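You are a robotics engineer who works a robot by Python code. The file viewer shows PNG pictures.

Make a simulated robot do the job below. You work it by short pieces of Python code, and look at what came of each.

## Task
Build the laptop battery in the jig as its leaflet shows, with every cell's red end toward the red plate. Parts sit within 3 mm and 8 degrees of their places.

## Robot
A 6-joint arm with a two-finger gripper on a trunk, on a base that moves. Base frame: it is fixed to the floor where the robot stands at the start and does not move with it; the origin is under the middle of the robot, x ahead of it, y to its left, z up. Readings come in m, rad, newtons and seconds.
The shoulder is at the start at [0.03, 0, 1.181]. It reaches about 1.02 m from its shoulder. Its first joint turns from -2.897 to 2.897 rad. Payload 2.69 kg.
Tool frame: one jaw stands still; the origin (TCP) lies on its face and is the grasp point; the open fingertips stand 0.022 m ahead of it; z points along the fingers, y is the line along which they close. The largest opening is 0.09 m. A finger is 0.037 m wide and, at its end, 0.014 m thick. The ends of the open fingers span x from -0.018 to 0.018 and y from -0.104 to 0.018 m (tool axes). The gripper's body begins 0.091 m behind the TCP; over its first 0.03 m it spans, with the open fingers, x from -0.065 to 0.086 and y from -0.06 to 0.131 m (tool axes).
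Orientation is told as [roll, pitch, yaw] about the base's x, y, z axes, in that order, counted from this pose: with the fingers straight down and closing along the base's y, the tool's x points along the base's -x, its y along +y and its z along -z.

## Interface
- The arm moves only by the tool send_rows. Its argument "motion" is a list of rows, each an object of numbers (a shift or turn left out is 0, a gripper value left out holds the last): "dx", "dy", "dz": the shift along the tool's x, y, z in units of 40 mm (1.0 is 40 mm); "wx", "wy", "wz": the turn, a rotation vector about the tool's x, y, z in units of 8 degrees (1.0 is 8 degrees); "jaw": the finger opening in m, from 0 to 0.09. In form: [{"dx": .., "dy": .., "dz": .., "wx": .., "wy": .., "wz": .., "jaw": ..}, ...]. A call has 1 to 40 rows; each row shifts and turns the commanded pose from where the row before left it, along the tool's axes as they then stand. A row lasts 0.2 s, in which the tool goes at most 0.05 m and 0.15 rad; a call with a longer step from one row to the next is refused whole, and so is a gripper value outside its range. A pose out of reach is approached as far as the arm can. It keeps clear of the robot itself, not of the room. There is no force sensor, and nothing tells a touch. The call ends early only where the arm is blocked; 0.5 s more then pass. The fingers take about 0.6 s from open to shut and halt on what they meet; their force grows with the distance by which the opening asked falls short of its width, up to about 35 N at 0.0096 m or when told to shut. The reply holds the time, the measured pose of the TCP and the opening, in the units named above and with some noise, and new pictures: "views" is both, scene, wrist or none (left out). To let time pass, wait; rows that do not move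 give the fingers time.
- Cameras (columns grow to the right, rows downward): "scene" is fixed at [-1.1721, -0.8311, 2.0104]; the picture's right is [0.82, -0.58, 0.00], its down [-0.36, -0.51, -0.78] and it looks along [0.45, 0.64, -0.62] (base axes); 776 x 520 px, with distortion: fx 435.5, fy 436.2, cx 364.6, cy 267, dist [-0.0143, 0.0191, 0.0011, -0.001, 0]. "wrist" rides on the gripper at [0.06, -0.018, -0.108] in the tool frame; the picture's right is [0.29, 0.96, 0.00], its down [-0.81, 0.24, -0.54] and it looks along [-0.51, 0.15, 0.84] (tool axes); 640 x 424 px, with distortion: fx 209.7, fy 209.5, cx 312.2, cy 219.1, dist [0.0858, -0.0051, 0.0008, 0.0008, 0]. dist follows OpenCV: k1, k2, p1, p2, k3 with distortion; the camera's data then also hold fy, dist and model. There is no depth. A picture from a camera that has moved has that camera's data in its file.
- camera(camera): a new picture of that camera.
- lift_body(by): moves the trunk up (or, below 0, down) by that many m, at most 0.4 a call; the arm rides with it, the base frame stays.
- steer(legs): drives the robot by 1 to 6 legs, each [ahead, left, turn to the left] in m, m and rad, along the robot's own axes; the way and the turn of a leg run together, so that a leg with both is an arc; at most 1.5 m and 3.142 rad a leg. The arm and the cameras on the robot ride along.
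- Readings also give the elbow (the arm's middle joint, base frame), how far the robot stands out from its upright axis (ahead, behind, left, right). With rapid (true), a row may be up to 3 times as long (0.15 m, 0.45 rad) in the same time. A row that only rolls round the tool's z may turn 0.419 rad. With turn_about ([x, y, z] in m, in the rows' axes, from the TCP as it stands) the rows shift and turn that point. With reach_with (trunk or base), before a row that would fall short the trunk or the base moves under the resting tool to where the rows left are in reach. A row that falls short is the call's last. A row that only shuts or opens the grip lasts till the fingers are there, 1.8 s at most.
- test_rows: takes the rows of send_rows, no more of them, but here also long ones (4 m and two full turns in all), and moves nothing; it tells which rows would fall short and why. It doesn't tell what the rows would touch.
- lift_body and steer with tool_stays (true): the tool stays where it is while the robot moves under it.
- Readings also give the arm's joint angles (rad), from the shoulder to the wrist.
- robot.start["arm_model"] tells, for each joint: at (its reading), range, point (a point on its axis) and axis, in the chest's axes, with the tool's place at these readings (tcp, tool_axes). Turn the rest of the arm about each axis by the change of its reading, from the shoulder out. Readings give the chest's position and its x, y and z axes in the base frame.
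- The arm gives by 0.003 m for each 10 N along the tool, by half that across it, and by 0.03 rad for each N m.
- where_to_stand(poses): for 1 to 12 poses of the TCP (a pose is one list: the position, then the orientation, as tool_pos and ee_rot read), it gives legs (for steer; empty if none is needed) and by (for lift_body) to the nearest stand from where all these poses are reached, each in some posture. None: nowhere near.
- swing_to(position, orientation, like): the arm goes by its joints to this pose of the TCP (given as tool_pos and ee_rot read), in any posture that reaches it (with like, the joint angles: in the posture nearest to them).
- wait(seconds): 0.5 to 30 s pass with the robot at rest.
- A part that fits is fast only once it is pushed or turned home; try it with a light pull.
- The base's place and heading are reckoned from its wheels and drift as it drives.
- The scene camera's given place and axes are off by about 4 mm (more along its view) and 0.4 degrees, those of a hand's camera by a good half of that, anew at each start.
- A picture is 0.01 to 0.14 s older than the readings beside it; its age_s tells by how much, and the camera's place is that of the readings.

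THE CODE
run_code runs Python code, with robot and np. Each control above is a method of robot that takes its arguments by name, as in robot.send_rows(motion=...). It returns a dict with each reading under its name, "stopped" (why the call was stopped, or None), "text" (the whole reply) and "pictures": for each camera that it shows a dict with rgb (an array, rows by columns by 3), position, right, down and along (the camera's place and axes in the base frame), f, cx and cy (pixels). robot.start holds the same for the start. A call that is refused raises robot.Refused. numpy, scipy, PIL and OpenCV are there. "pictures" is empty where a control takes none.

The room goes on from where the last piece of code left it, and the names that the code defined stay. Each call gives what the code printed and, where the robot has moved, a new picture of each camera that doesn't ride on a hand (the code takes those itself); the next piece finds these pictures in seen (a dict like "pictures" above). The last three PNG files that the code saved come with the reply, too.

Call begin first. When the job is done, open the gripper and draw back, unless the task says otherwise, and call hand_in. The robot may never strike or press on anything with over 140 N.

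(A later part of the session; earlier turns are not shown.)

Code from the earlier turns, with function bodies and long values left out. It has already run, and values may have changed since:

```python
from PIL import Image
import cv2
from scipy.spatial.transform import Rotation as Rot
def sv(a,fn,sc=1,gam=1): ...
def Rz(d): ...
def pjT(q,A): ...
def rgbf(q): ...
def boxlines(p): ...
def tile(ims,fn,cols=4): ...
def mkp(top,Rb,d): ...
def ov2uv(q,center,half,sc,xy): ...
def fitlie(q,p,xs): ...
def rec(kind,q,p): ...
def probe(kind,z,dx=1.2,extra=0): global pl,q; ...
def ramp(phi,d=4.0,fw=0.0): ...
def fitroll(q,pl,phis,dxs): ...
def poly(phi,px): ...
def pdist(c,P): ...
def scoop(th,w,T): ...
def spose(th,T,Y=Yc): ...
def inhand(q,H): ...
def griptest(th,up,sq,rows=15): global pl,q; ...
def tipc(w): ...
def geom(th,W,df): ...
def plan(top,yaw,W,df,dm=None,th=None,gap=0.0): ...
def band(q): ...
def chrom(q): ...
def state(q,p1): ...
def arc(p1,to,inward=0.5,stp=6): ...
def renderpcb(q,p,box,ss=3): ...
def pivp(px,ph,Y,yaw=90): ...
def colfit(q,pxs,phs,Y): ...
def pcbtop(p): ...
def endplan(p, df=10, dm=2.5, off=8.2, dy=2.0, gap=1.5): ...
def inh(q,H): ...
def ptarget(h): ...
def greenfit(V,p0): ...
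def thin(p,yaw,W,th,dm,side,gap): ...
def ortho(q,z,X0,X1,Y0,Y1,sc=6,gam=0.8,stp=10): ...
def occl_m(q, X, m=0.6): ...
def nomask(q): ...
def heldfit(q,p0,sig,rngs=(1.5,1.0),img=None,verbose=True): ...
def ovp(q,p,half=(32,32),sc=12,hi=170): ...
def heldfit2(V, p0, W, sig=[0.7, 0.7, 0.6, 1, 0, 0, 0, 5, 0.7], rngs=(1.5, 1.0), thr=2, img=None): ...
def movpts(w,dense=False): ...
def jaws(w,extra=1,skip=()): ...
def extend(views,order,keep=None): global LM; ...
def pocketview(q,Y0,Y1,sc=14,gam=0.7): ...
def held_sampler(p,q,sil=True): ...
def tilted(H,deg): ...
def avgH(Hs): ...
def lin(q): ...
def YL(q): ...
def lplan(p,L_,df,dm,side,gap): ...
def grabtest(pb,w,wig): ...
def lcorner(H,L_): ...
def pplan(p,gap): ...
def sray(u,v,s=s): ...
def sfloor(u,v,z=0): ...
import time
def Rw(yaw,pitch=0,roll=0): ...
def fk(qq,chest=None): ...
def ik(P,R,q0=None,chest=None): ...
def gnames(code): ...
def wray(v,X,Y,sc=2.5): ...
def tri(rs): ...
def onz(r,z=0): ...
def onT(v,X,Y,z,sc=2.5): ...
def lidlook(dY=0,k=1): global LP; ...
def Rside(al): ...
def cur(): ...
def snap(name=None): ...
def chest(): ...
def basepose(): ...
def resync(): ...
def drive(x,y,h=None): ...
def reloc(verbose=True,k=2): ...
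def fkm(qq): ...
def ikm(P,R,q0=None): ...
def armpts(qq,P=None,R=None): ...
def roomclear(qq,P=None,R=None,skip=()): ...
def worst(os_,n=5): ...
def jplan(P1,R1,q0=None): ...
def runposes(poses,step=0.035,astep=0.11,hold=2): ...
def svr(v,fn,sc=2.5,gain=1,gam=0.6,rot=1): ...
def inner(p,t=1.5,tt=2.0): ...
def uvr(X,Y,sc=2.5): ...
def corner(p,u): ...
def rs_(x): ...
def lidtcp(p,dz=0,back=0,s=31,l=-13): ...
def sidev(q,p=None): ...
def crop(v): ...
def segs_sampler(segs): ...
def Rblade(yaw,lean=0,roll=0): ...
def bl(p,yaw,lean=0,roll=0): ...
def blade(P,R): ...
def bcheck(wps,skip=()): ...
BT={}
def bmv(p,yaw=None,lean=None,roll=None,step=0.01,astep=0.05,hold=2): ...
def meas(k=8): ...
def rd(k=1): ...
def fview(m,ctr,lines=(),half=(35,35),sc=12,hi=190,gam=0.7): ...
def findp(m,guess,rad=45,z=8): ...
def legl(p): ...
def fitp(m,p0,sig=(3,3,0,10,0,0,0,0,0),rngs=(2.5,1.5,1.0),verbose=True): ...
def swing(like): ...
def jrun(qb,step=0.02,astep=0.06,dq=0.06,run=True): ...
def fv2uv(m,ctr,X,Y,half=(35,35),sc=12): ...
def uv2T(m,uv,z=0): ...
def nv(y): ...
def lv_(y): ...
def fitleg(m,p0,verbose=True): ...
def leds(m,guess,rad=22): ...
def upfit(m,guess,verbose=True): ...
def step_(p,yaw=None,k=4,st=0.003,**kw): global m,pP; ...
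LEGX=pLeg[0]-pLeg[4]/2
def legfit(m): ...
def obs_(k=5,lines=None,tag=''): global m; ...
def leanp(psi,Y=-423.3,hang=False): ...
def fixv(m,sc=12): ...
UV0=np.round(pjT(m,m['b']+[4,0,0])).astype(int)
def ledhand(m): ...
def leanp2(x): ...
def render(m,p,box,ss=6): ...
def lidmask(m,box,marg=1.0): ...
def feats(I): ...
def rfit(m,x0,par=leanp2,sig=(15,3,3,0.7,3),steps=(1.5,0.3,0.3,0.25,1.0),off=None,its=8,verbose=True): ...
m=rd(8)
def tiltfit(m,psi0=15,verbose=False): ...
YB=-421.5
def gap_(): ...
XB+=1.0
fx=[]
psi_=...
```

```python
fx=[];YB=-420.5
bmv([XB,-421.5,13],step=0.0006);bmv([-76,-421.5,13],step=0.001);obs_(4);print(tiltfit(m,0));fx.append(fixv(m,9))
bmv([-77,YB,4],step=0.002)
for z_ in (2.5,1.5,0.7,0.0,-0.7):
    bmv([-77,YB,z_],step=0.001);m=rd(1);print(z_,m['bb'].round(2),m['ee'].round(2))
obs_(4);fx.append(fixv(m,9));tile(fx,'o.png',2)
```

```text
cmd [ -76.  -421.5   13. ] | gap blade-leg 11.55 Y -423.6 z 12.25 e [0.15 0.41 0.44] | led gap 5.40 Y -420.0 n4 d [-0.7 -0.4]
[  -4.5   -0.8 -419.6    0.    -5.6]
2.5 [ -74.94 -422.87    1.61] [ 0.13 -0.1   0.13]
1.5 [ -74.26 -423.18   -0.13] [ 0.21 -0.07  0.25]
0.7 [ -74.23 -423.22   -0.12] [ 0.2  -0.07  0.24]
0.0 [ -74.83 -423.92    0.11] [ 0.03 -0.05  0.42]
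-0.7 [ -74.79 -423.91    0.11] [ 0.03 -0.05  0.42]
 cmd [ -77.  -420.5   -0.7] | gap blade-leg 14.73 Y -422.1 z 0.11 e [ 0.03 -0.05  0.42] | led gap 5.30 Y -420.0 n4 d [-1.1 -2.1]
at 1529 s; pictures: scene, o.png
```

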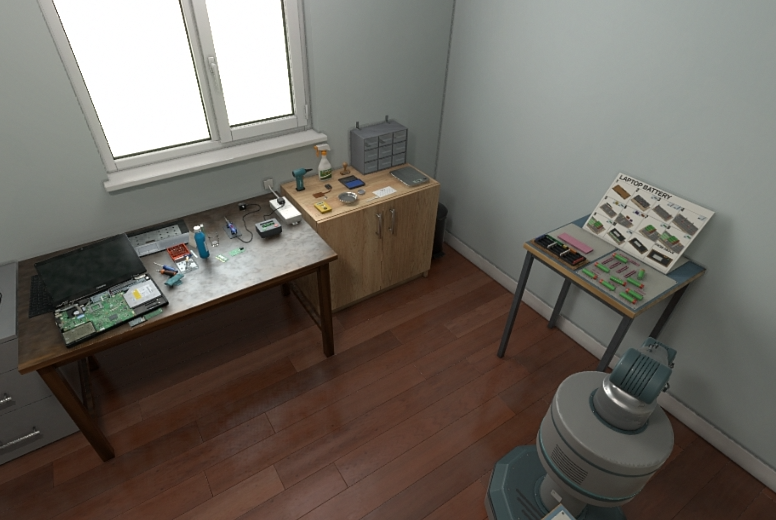

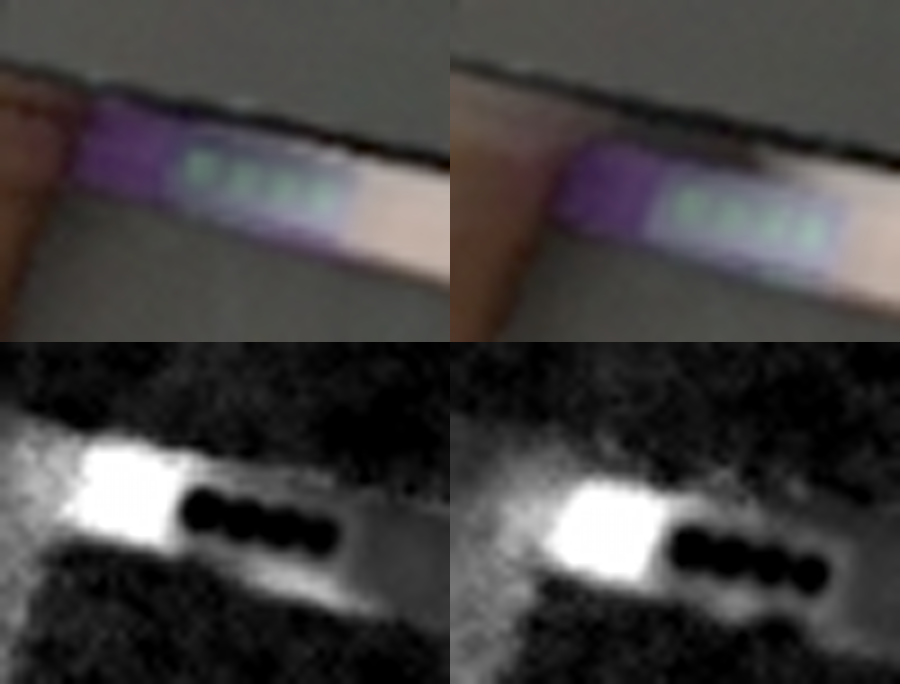

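```python
def trackled(m,ref=None):
    I=rgbf(m);F=cv2.GaussianBlur(feats(I)[...,0]*0-(I[...,2]+I[...,0]-2*I[...,1])/(I.sum(2)+25),(0,0),1.0)[UV0[1]-15:UV0[1]+35,UV0[0]-8:UV0[0]+14]
    w=np.clip(F-0.45*F.max(),0,None);yy,xx=np.mgrid[:50,:22];return np.array([(w*xx).sum()/w.sum()+UV0[0]-8,(w*yy).sum()/w.sum()+UV0[1]-15]).round(2)
def fixv(m,sc=9,dv=6):
    I=rgbf(m);u0,v0=UV0;v0+=dv
    c1=I[v0-24:v0+26,u0-20:u0+18];A=np.clip(c1/140,0,1)**0.6*255
    F=(c1[...,2]+c1[...,0]-2*c1[...,1])/(c1.sum(2)+25);B=np.clip((F+0.03)/0.25,0,1)[...,None].repeat(3,2)*255
    f=lambda a:cv2.resize(np.ascontiguousarray(np.rot90(a,1)).astype(np.float32),None,fx=sc,fy=sc,interpolation=cv2.INTER_CUBIC).clip(0,255).astype(np.uint8)
    return np.vstack([f(A),f(B)])
fx=[];YB=-419.5;XB=-69.0
bmv([-77,YB,1.5],step=0.001);bmv([-73,YB,1.2],step=0.001);bmv([XB,YB,0.8],step=0.001);obs_(5);print(trackled(m));fx.append(fixv(m))
for z_ in (6,12,20):
    bmv([XB,YB,z_],step=0.0005);obs_(5);print(trackled(m));fx.append(fixv(m))
tile(fx,'o.png',4)
```

```text
cmd [ -69.  -419.5    0.8] | gap blade-leg 10.35 Y -420.9 z 0.42 e [ 0.13 -0.66  0.4 ] | led gap 5.35 Y -419.5 n4 d [ 1.1 -1. ]
[311.37  89.88]
 cmd [ -69.  -419.5    6. ] | gap blade-leg 10.12 Y -420.1 z 4.68 e [ 0.23 -0.7   0.13] | led gap 4.77 Y -413.7 n2 d [ 0.1 -0.5]
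[311.98  91.36]
 cmd [ -69.  -419.5   12. ] | gap blade-leg 9.93 Y -420.3 z 10.32 e [ 0.16 -0.77  0.15] | led gap 5.00 Y -417.2 n4 d [ 0.  -0.8]
[311.64  89.31]
 cmd [ -69.  -419.5   20. ] | gap blade-leg 10.23 Y -420.6 z 17.59 e [ 0.08 -0.55  0.11] | led gap 4.93 Y -415.8 n4 d [ 0.5 -1.5]
[314.14  93.26]
at 1543 s; pictures: scene, o.png
```

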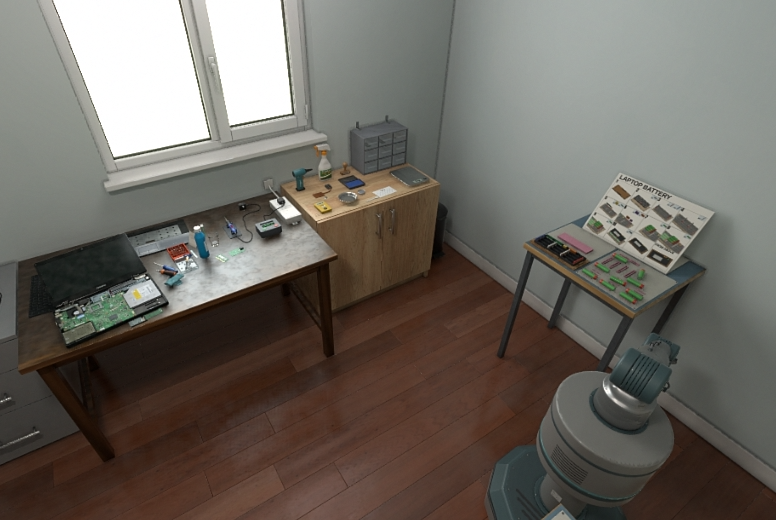

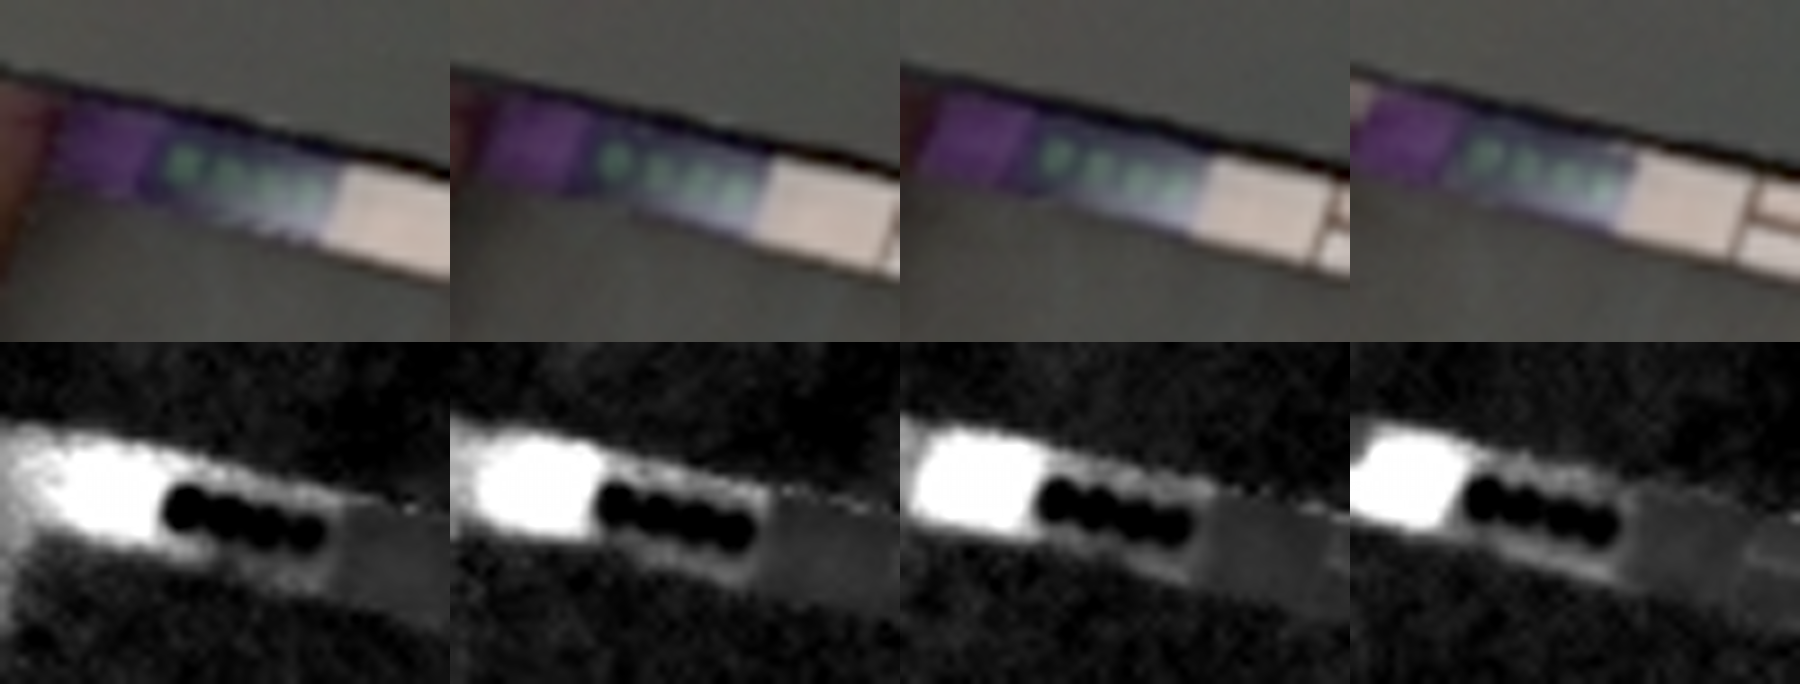

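```python
def cfe(m):
    I=rgbf(m);return np.clip((I[...,2]+I[...,0]-2*I[...,1])/(I.sum(2)+25),-0.08,0.25).astype(np.float32)
def trk(m):
    # position along the blade line of the LED row's centre (px), in the hand-fixed picture
    F=cfe(m);s=np.arange(-30,36,0.25);v=UV0[1]+s;u=311.6-0.245*(v-87)
    P=np.mean([cv2.remap(F,(u+d).astype(np.float32)[None],v.astype(np.float32)[None],cv2.INTER_LINEAR)[0] for d in(-1,0,1)],0)
    k=np.r_[np.ones(28)*0.5,-np.ones(72)*0.3,np.ones(20)*0.1];c=np.correlate(P,k-k.mean(),'valid');i=c.argmax();return round(v[i]+16,2)
fx=[];print(trk(m));fx.append(fixv(m,7,2))
bmv([XB,YB,20],lean=6,step=0.001,astep=0.01);obs_(5);print(trk(m));fx.append(fixv(m,7,2))
for z_ in (15,10,6):
    bmv([XB,YB,z_],step=0.0005);obs_(5);print(trk(m));fx.append(fixv(m,7,2))
tile(fx,'o.png',5)
```

```text
87.25
 cmd [ -69.  -419.5   20. ] | gap blade-leg 10.24 Y -422.1 z 18.03 e [0.26 5.36 0.79] | led gap 4.45 Y -416.1 n4 d [1.3 0.2]
87.0
 cmd [ -69.  -419.5   15. ] | gap blade-leg 9.99 Y -421.9 z 11.79 e [0.2  5.25 0.64] | led gap 4.70 Y -417.4 n4 d [ 0.3 -0.7]
89.75
 cmd [ -69.  -419.5   10. ] | gap blade-leg 9.67 Y -422.4 z 7.15 e [0.31 5.05 0.69] | led gap 4.82 Y -418.1 n4 d [ 1.4 -1.1]
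91.75
 cmd [ -69.  -419.5    6. ] | gap blade-leg 9.65 Y -421.9 z 2.57 e [0.25 4.98 0.82] | led gap 5.05 Y -419.2 n4 d [-1.6 -0.2]
92.25
at 1555 s; pictures: scene, o.png
```

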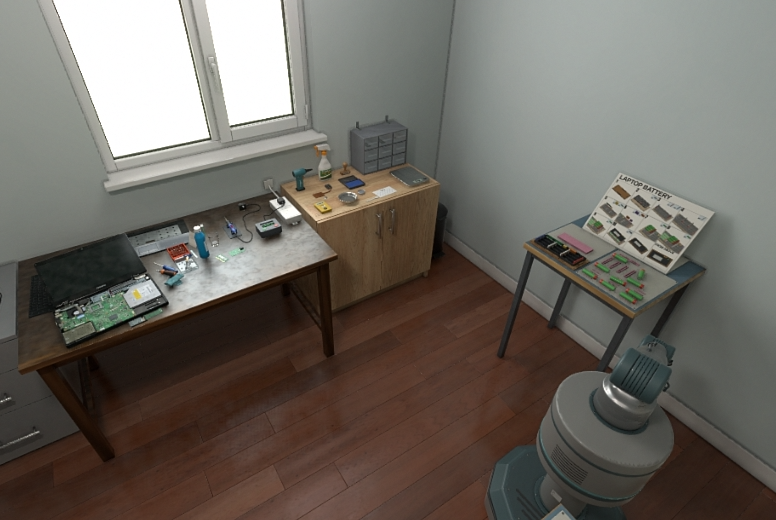

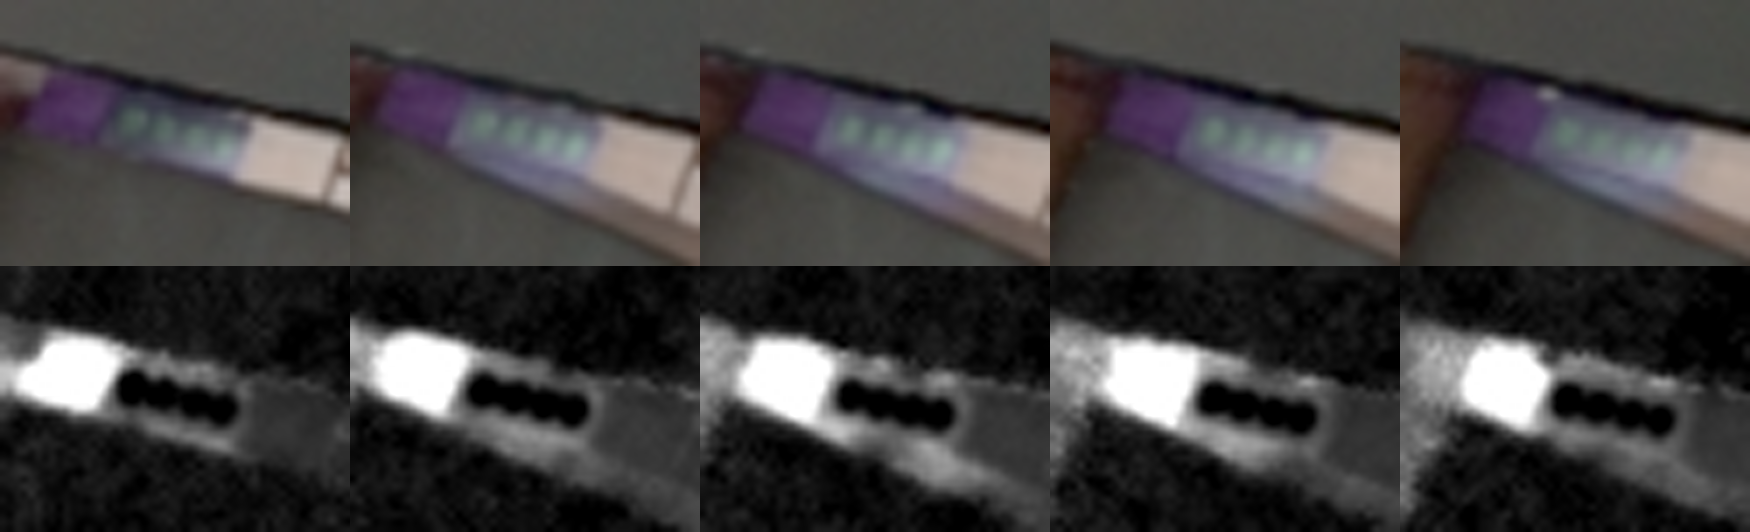

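```python
fx=[];ZB=6.0;t0=time.time()
def qobs(tag=''):
    global m
    m=rd(3);d=legfit(m);m['d']=np.r_[d,0];t=trk(m);c=(93.3-t)/0.61
    print(tag,'cmd z %.1f'%ZB,'z %.1f'%m['bb'][2],'gap %.1f'%gap_(),'Y %.1f'%(m['b']-m['d'])[1],'lean %.2f'%m['ee'][1],'trk',t,'c %.1f'%c,'lift %.1f'%(m['bb'][2]-c));return c
def stroke(dz,st=0.0005):
    global ZB
    ZB+=dz;bmv([XB,YB,ZB],step=st)
c=qobs()
for cyc in range(3):
    bmv([XB,YB,ZB],lean=0.5,step=0.001,astep=0.012)
    stroke((10-c)/0.55*0.85+1.5);c=qobs('up  ');fx.append(fixv(m,6,2))
    if not 9<gap_()<11.2: break
    bmv([XB,YB,ZB],lean=7,step=0.001,astep=0.012)
    stroke(-(c-3.5)/0.72-0.5);c=qobs('down');fx.append(fixv(m,6,2))
    if not 9<gap_()<11.2: break
tile(fx,'o.png',6); print(time.time()-t0)
```

```text
cmd z 6.0 z 2.6 gap 9.6 Y -421.8 lean 4.98 trk 92.25 c 1.7 lift 0.8
up   cmd z 20.3 z 15.5 gap 9.6 Y -421.7 lean -0.41 trk 88.25 c 8.3 lift 7.2
down cmd z 13.2 z 9.9 gap 9.9 Y -422.2 lean 6.52 trk 90.25 c 5.0 lift 4.9
up   cmd z 22.4 z 18.1 gap 9.9 Y -422.8 lean -0.11 trk 88.5 c 7.9 lift 10.2
down cmd z 15.8 z 12.2 gap 10.4 Y -422.5 lean 6.66 trk 90.5 c 4.6 lift 7.6
up   cmd z 25.7 z 18.5 gap 10.0 Y -422.1 lean -0.01 trk 89.25 c 6.6 lift 11.9
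down cmd z 20.8 z 15.0 gap 10.3 Y -421.7 lean 6.76 trk 90.25 c 5.0 lift 10.0
49.43765997886658
at 1608 s; pictures: scene, o.png
```

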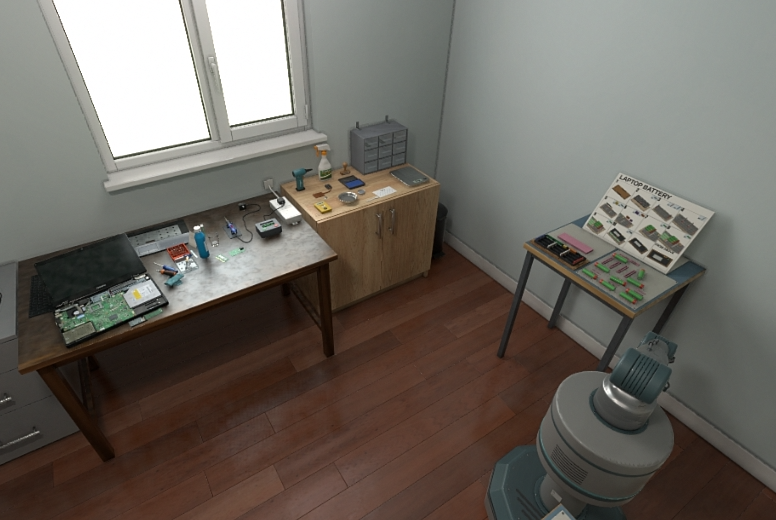

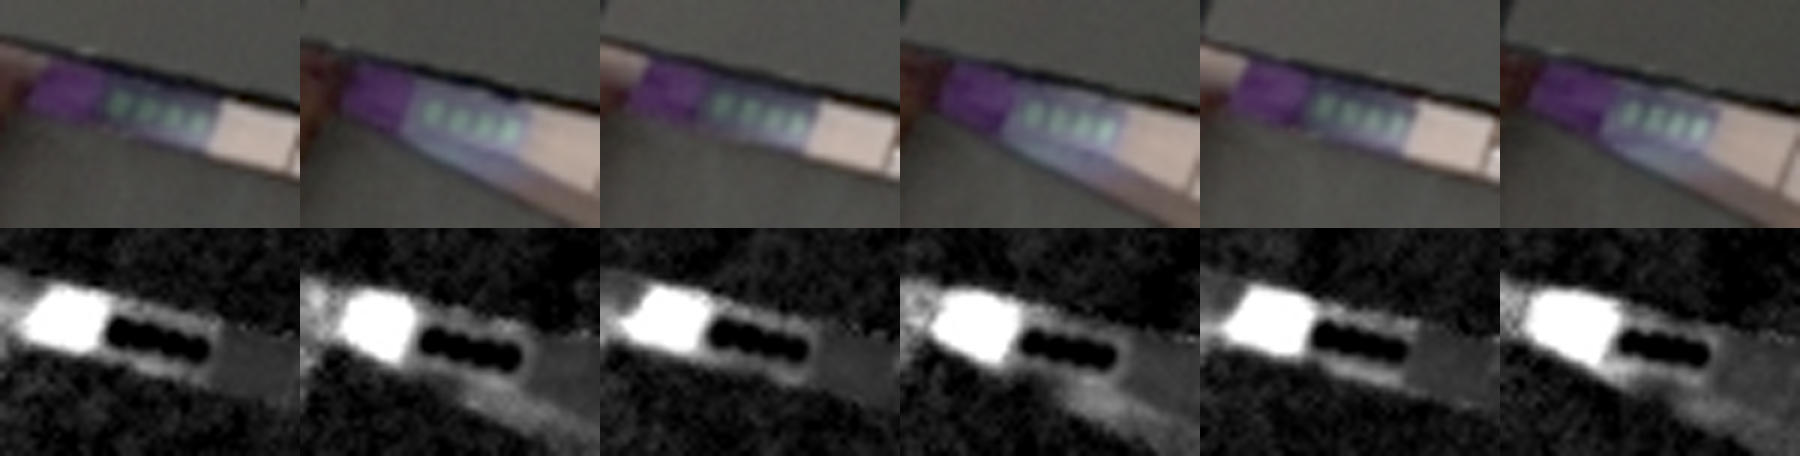

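```python
def prof(m):
    F=cfe(m);s=np.arange(-30,36,0.25);v=UV0[1]+s;u=311.6-0.245*(v-87)
    P=np.mean([cv2.remap(F,(u+d).astype(np.float32)[None],v.astype(np.float32)[None],cv2.INTER_LINEAR)[0] for d in(-1,0,1)],0)
    k=np.nonzero((P<0.0)&(v>75)&(v<106))[0];e=np.nonzero(P>0.17)[0]
    return 'led %.1f-%.1f end %.1f-%.1f'%(v[k[0]],v[k[-1]],v[e[0]],v[e[-1]]) if len(k) and len(e) else '-'
fx=[];XB+=1.5;bmv([XB,YB,ZB],yaw=-1.3,step=0.001,astep=0.01);c=qobs();print(prof(m))
for cyc in range(2):
    bmv([XB,YB,ZB],lean=0.7,step=0.001,astep=0.012)
    stroke((10.5-c)/0.55+2,0.0007);c=qobs('up  ');print(prof(m));fx.append(fixv(m,7,2))
    if not 9<gap_()<11.2: break
    bmv([XB,YB,ZB],lean=7,step=0.001,astep=0.012)
    stroke(-(c-4.0)/0.72,0.0007);c=qobs('down');print(prof(m));fx.append(fixv(m,7,2))
    if not 9<gap_()<11.2: break
tile(fx,'o.png',4)
```

```text
cmd z 20.8 z 15.6 gap 9.6 Y -422.1 lean 6.55 trk 90.25 c 5.0 lift 10.6
led 83.5-97.0 end 66.8-81.2
up   cmd z 32.8 z 28.2 gap 5.9 Y -421.7 lean 1.16 trk 91.75 c 2.5 lift 25.6
-
at 1618 s; pictures: scene, o.png
```

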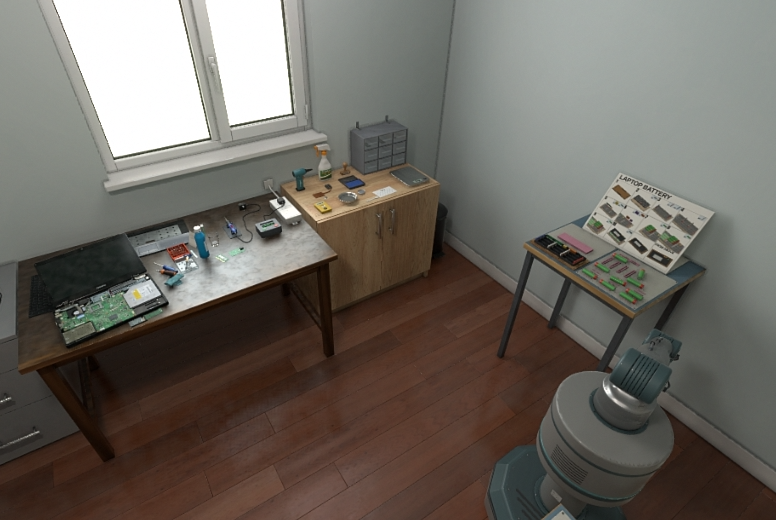

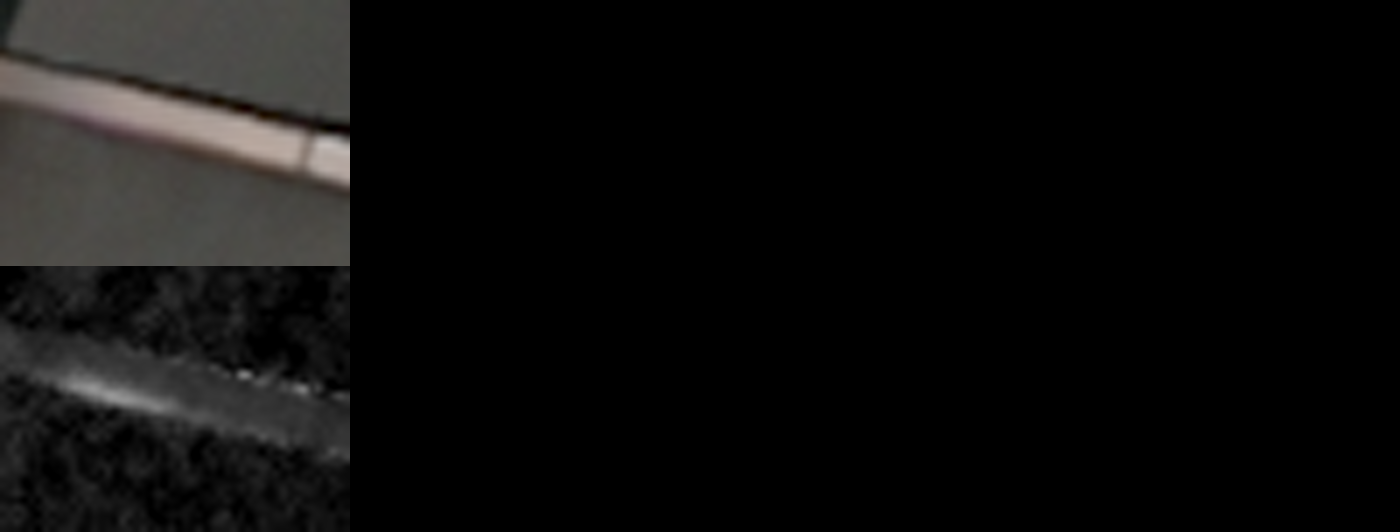

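```python
resync();p_,e_=blade(*cur());print(p_,e_)
bmv([-70,-421,36],yaw=0,lean=0,roll=0.35,step=0.004);bmv([-135,-424,36],step=0.01);m=rd(8);m['d']=np.r_[legfit(m),0];print(m['bb'],m['d'])
pc,fm=findp(m,[-80,-424,6],rad=60,z=6);print(pc-m['d'],fm)
Image.fromarray(fview(m,pc,half=(40,44),sc=12,hi=170,gam=0.6)).save('o.png')
```

```text
[ -65.1184 -421.3912   28.0527] [-1.243   1.1497  0.2674]
[-136.9237 -425.8242   37.4258] [-0.4615 -0.0373  0.    ]
[ -79.3954 -416.2661    6.    ] 47.325607
at 1622 s; pictures: scene, o.png
```

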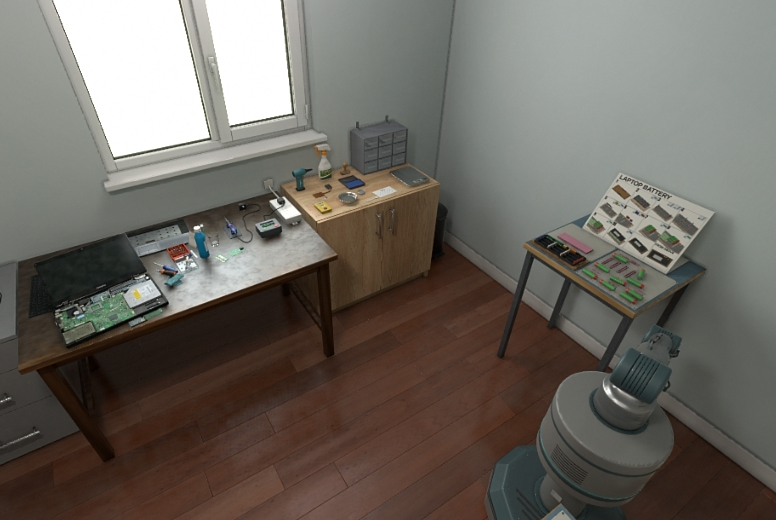

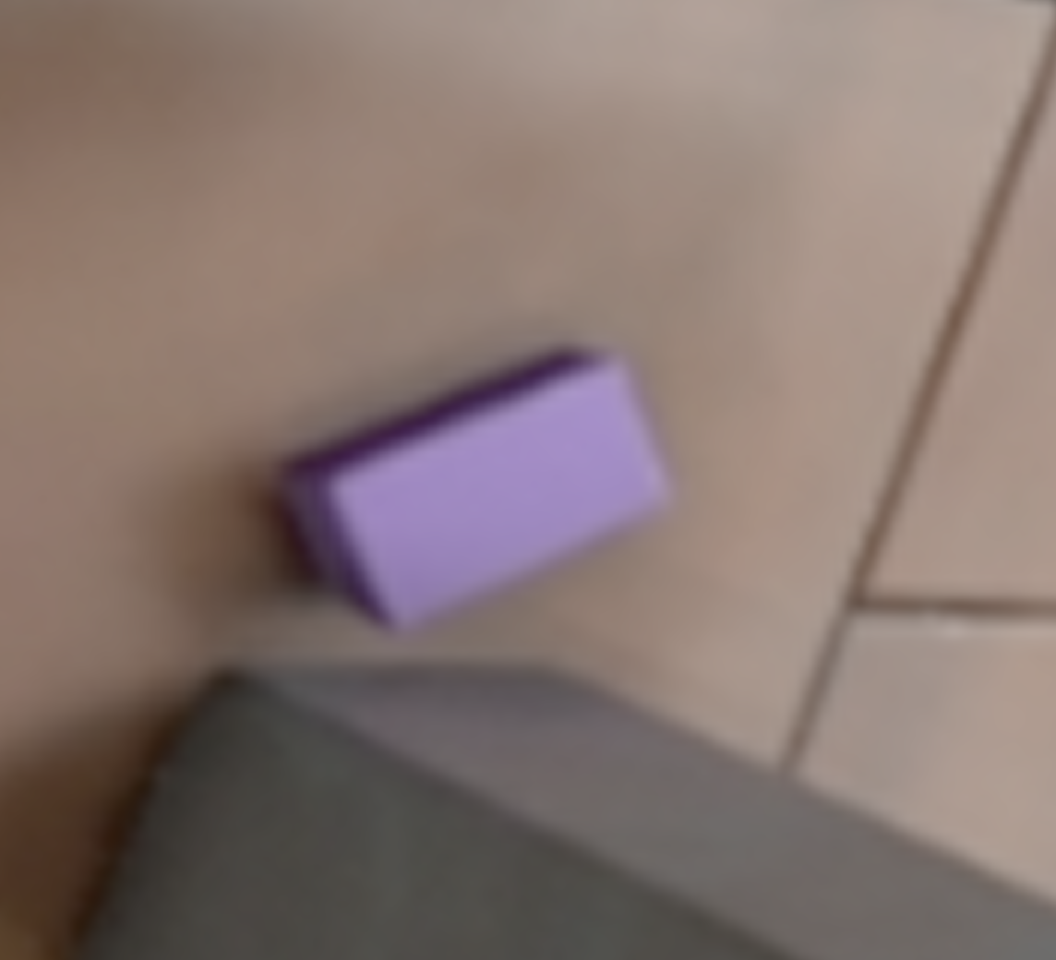

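```python
def look2(k=3,tag=''):
    global m
    m=rd(k);m['d']=np.r_[legfit(m),0];print(tag,'cmd',BT['p'].round(1),'z %.1f'%m['bb'][2],'gap %.1f'%gap_(),'Y %.1f'%(m['b']-m['d'])[1],'e',m['ee'].round(2));return m
def fixv(m,sc=9,dv=2):
    I=rgbf(m);u0,v0=UV0;v0+=dv;u0-=3
    c1=I[v0-26:v0+24,u0-20:u0+20];A=np.clip(c1/150,0,1)**0.6*255
    F=(c1[...,2]+c1[...,0]-2*c1[...,1])/(c1.sum(2)+25);B=np.clip((F+0.03)/0.4,0,1)[...,None].repeat(3,2)*255
    f=lambda a:cv2.resize(np.ascontiguousarray(np.rot90(a,1)).astype(np.float32),None,fx=sc,fy=sc,interpolation=cv2.INTER_CUBIC).clip(0,255).astype(np.uint8)
    return np.vstack([f(A),f(B)])
fx=[];YB=-418.5
bmv([-102,YB,20],yaw=-0.3,step=0.008);bmv([-102,YB,2.5],step=0.004);look2()
bmv([-88,YB,2.5],step=0.002);look2();fx.append(fixv(m))
bmv([-80,YB,2.5],step=0.002);look2();fx.append(fixv(m))
bmv([-75,YB,2.5],step=0.002);look2(5);fx.append(fixv(m));tile(fx,'o.png',3)
```

```text
cmd [-102.  -418.5    2.5] z 2.0 gap 42.8 Y -418.9 e [-0.21 -0.2   0.29]
 cmd [ -88.  -418.5    2.5] z 1.6 gap 30.1 Y -419.6 e [-0.23 -0.24  0.3 ]
 cmd [ -80.  -418.5    2.5] z 4.7 gap 21.3 Y -419.9 e [-0.19 -0.21  0.3 ]
 cmd [ -75.  -418.5    2.5] z 2.9 gap 17.7 Y -419.6 e [-0.17 -0.37  0.37]
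at 1630 s; pictures: scene, o.png
```

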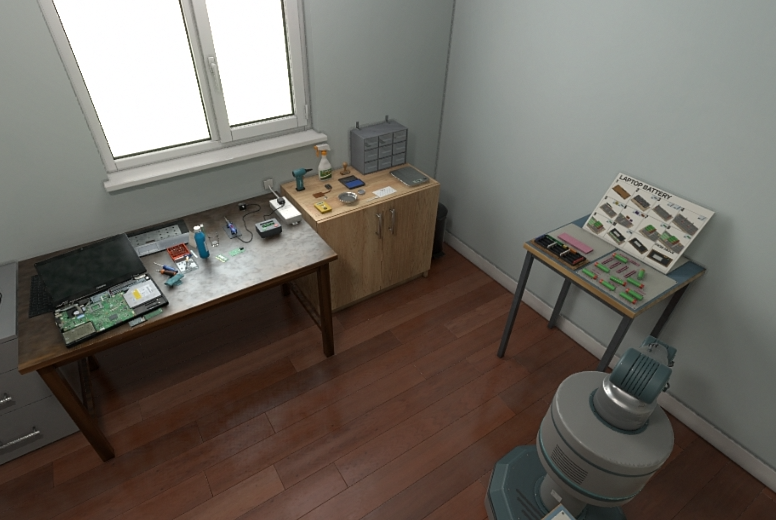

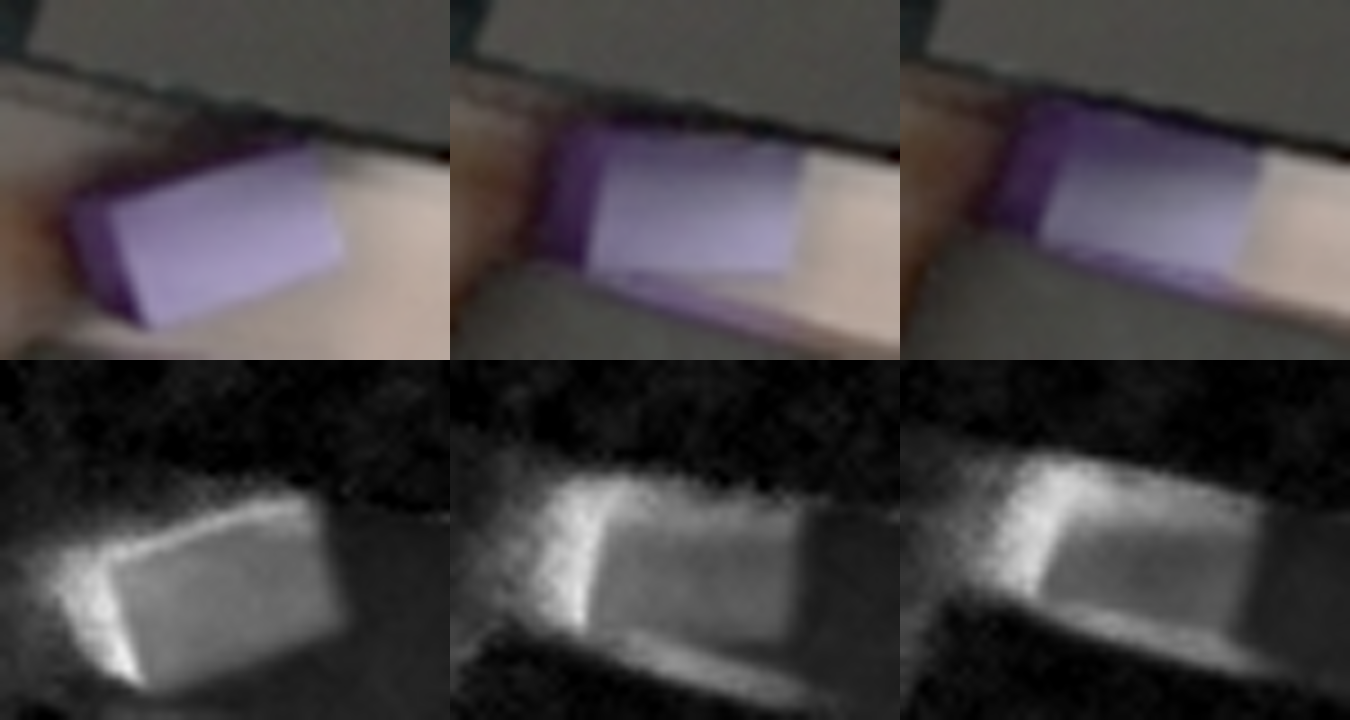

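```python
def trk2(m,off=3.0):
    I=rgbf(m);s=np.arange(-30,36,0.125);v=UV0[1]+s;u=311.6-off-0.245*(v-87)
    P=np.mean([cv2.remap(I.astype(np.float32),(u+d).astype(np.float32)[None],v.astype(np.float32)[None],cv2.INTER_CUBIC)[0] for d in(-1.5,-0.5,0.5,1.5)],0)
    from scipy.ndimage import gaussian_filter1d as gf
    g1=gf(np.log(P[:,1]+6),5,order=1);g2=gf((P[:,0]-P[:,2])/(P.sum(1)+25),5,order=1)
    i1=np.where((v>68)&(v<92),g1,-9).argmax();i2=np.where(v>v[i1]+10,g2,-9).argmax();return v[i1],v[i2]
XB=-71.0;fx=[]
bmv([-77,YB,2.5],step=0.002);bmv([-77,YB,0.3],step=0.001);look2(2)
bmv([XB,YB,0.0],step=0.002);look2(4);B0=np.array(trk2(m));z0_=m['bb'][2];print(B0);fx.append(fixv(m))
def st2(z,st=0.0006,k=3,X=None,**kw):
    global ZB,XB
    ZB=z;XB=XB if X is None else X;bmv([XB,YB,ZB],step=st,astep=0.025,**kw);look2(k);b=np.array(trk2(m));c=(B0-b)/np.array([0.56,0.62])+0.3;print('      c near/far end',c.round(1),'lift %.1f'%(m['bb'][2]-c.mean()));fx.append(fixv(m));return c
c=st2(6);c=st2(10)
tile(fx,'o.png',3)
```

```text
cmd [ -77.  -418.5    0.3] z 0.8 gap 18.3 Y -420.4 e [-0.24 -0.08  0.34]
 cmd [ -71.  -418.5    0. ] z 0.6 gap 16.9 Y -420.5 e [-0.16 -1.02  0.39]
[ 80.625 102.   ]
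 cmd [ -71.  -418.5    6. ] z 7.5 gap 16.8 Y -419.7 e [ 0.02 -1.32  0.45]
      c near/far end [4.5 5.5] lift 2.5
 cmd [ -71.  -418.5   10. ] z 11.5 gap 17.1 Y -419.6 e [-0.08 -1.27  0.36]
      c near/far end [15.9  8. ] lift -0.4
at 1637 s; pictures: scene, o.png
```

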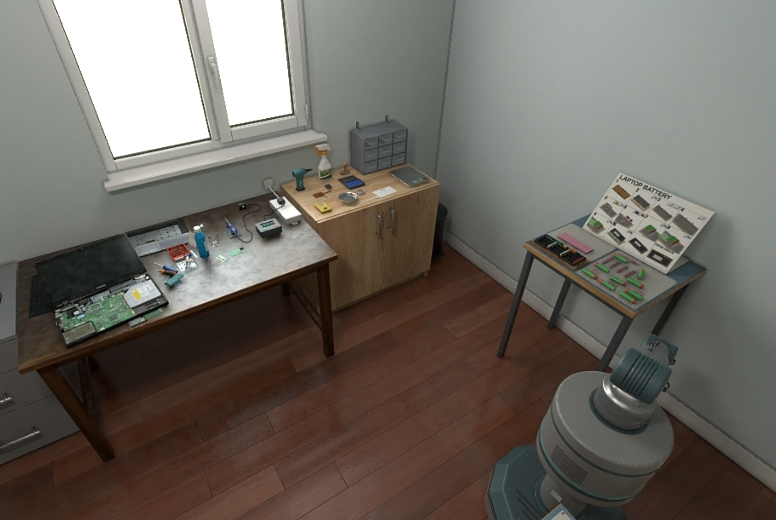

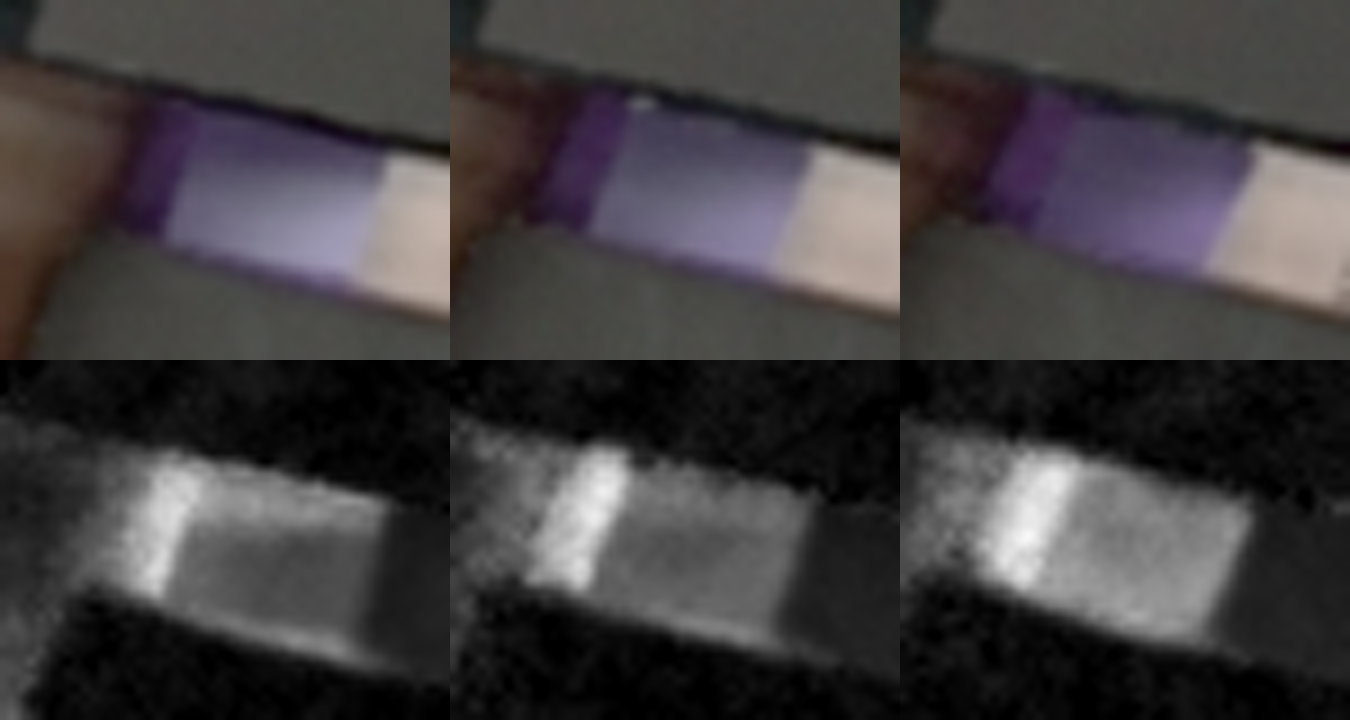

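```python
def flatp(x):
    psi,h,Y,dx,yw=x;s_,c_=np.sin(np.radians(psi)),np.cos(np.radians(psi))
    Rb=Rz(yw)@Rot.from_euler('y',psi+90,degrees=True).as_matrix()@Rz(90)   # LED face toward the leg
    T=np.array([LEGX-0.3+dx,Y,10*c_+h]);return mkp(T+5*np.array([-s_,0,-c_]),Rb,[24,10,16.3])
def flatfit(m,psi0,Y0=-417,h0=0.5):
    x,p=rfit(m,[psi0,h0,Y0,0,0],par=flatp,sig=(20,1.5,2,0.5,2),its=6,verbose=False);return x,p
fx=[];ov=[]
def showfit(m,p): ov.append(fview(m,np.array([LEGX-9,-419,8])+m['d'],boxlines(p),half=(20,25),sc=9,hi=150,gam=0.6))
x_,p_=flatfit(m,10);print(x_.round(1));showfit(m,p_);fx.append(fixv(m))
for z_ in (11.7,13.2):
    bmv([XB,YB,z_],step=0.0008);look2(4);x_,p_=flatfit(m,x_[0]+8);print(x_.round(1));showfit(m,p_);fx.append(fixv(m))
    if gap_()<14: break
tile(fx,'o.png',3);tile(ov,'a.png',3)
```

```text
[   6.6   -2.9 -415.1    1.3   -6.2]
 cmd [ -71.  -418.5   11.7] z 13.2 gap 17.1 Y -419.8 e [-0.18 -1.11  0.41]
[  13.7   -6.8 -413.     1.3   -5.5]
 cmd [ -71.  -418.5   13.2] z 15.1 gap 16.8 Y -420.3 e [-0.24 -1.03  0.45]
[  28.8  -16.4 -407.2    0.5   -0.2]
at 1639 s; pictures: scene, o.png, a.png
```

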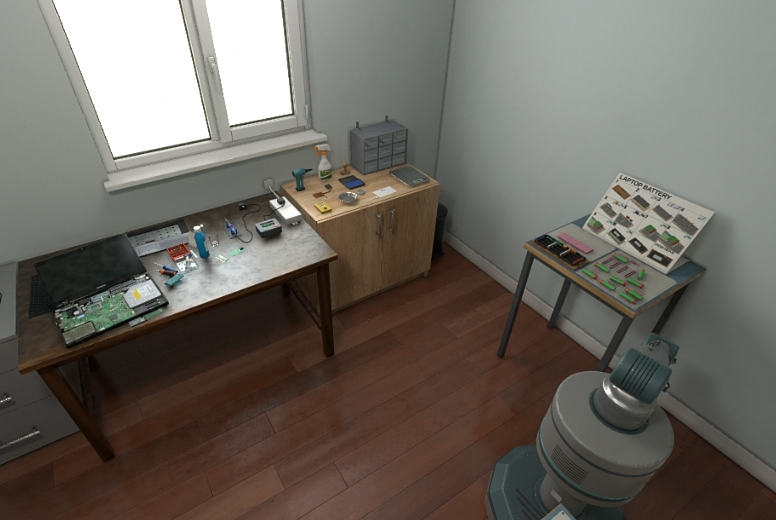

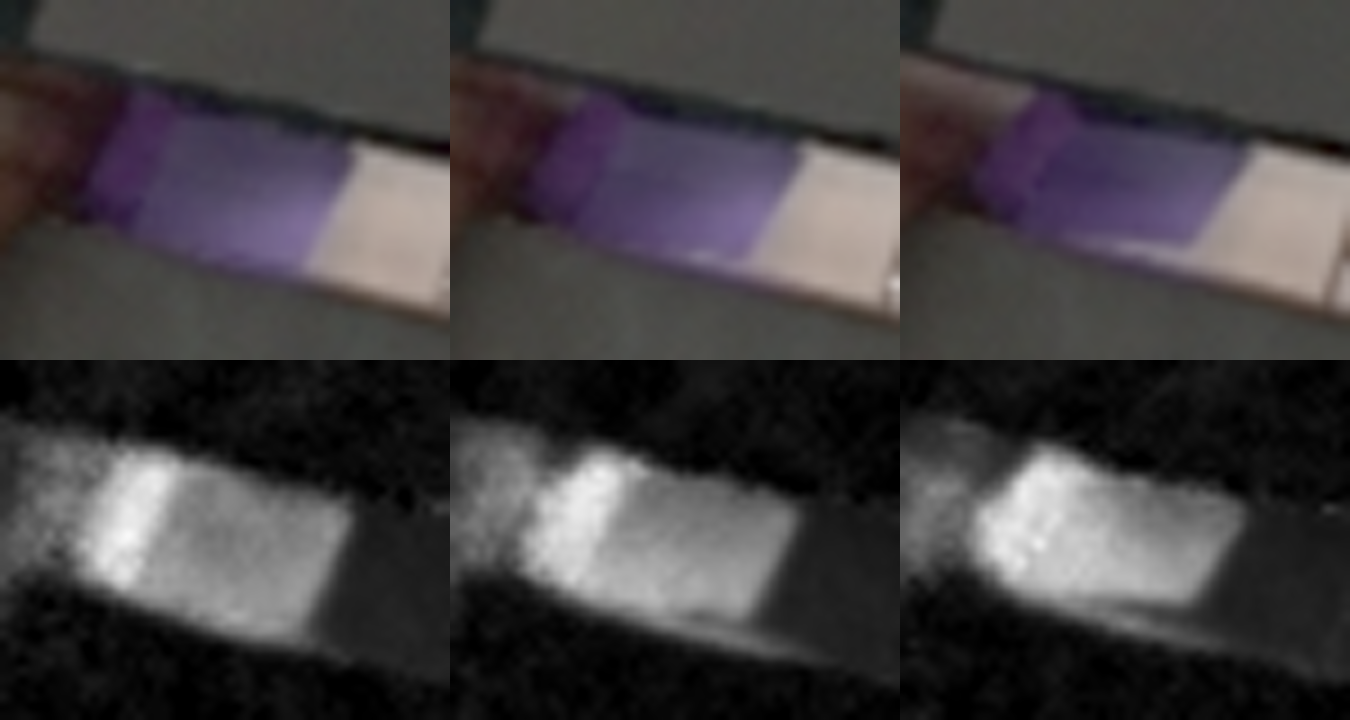

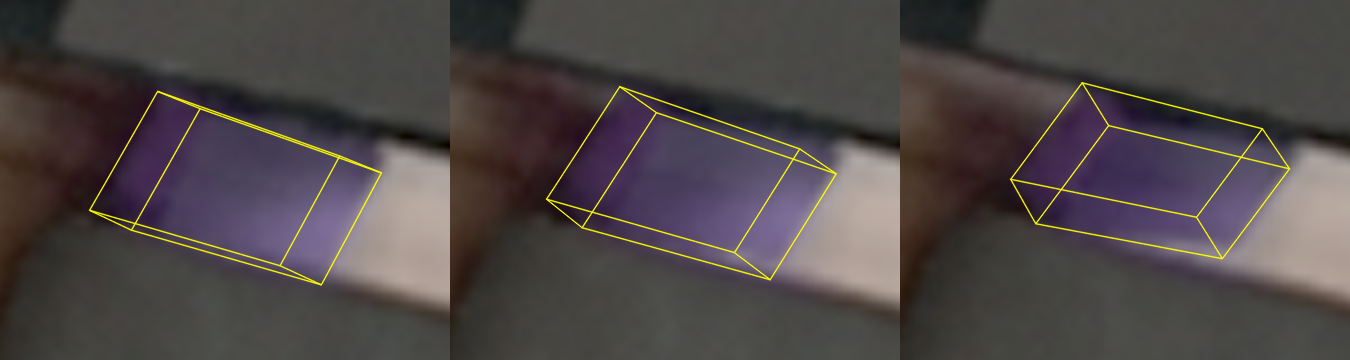

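```python
bmv([XB,YB,9],step=0.001);look2(3);fx=[fixv(m)]
bmv([-76,YB,4],step=0.001);bmv([-80,YB,4],step=0.002);bmv([-80,YB,30],step=0.006);bmv([-125,YB,30],step=0.01);look2(10);mP=m
# ortho view of the floor
def fortho(m,X0,X1,Y0,Y1,res=0.5):
    X,Y=np.meshgrid(np.arange(X0,X1,res),np.arange(Y1,Y0,-res));uv=pjT(m,np.c_[X.ravel(),Y.ravel(),np.zeros(X.size)]).reshape(X.shape+(2,)).astype(np.float32)
    return cv2.remap(rgbf(m).astype(np.float32),uv[...,0],uv[...,1],cv2.INTER_CUBIC)
Fo=fortho(m,-400,250,-520,-250);sv(Fo*1.3,'a.png',1.4,0.7)
pc,fm=findp(m,[-75,-420,5],rad=60,z=5);print(pc-m['d']);Image.fromarray(fview(m,pc,half=(30,34),sc=10,hi=170,gam=0.6)).save('o.png')
```

```text
cmd [ -71.  -418.5    9. ] z 10.3 gap 17.0 Y -419.4 e [-0.26 -1.03  0.44]
 cmd [-125.  -418.5   30. ] z 32.6 gap 65.9 Y -419.5 e [-0.21 -0.34  0.35]
[ -68.6948 -416.8258    5.    ]
at 1647 s; pictures: scene, a.png, o.png
```

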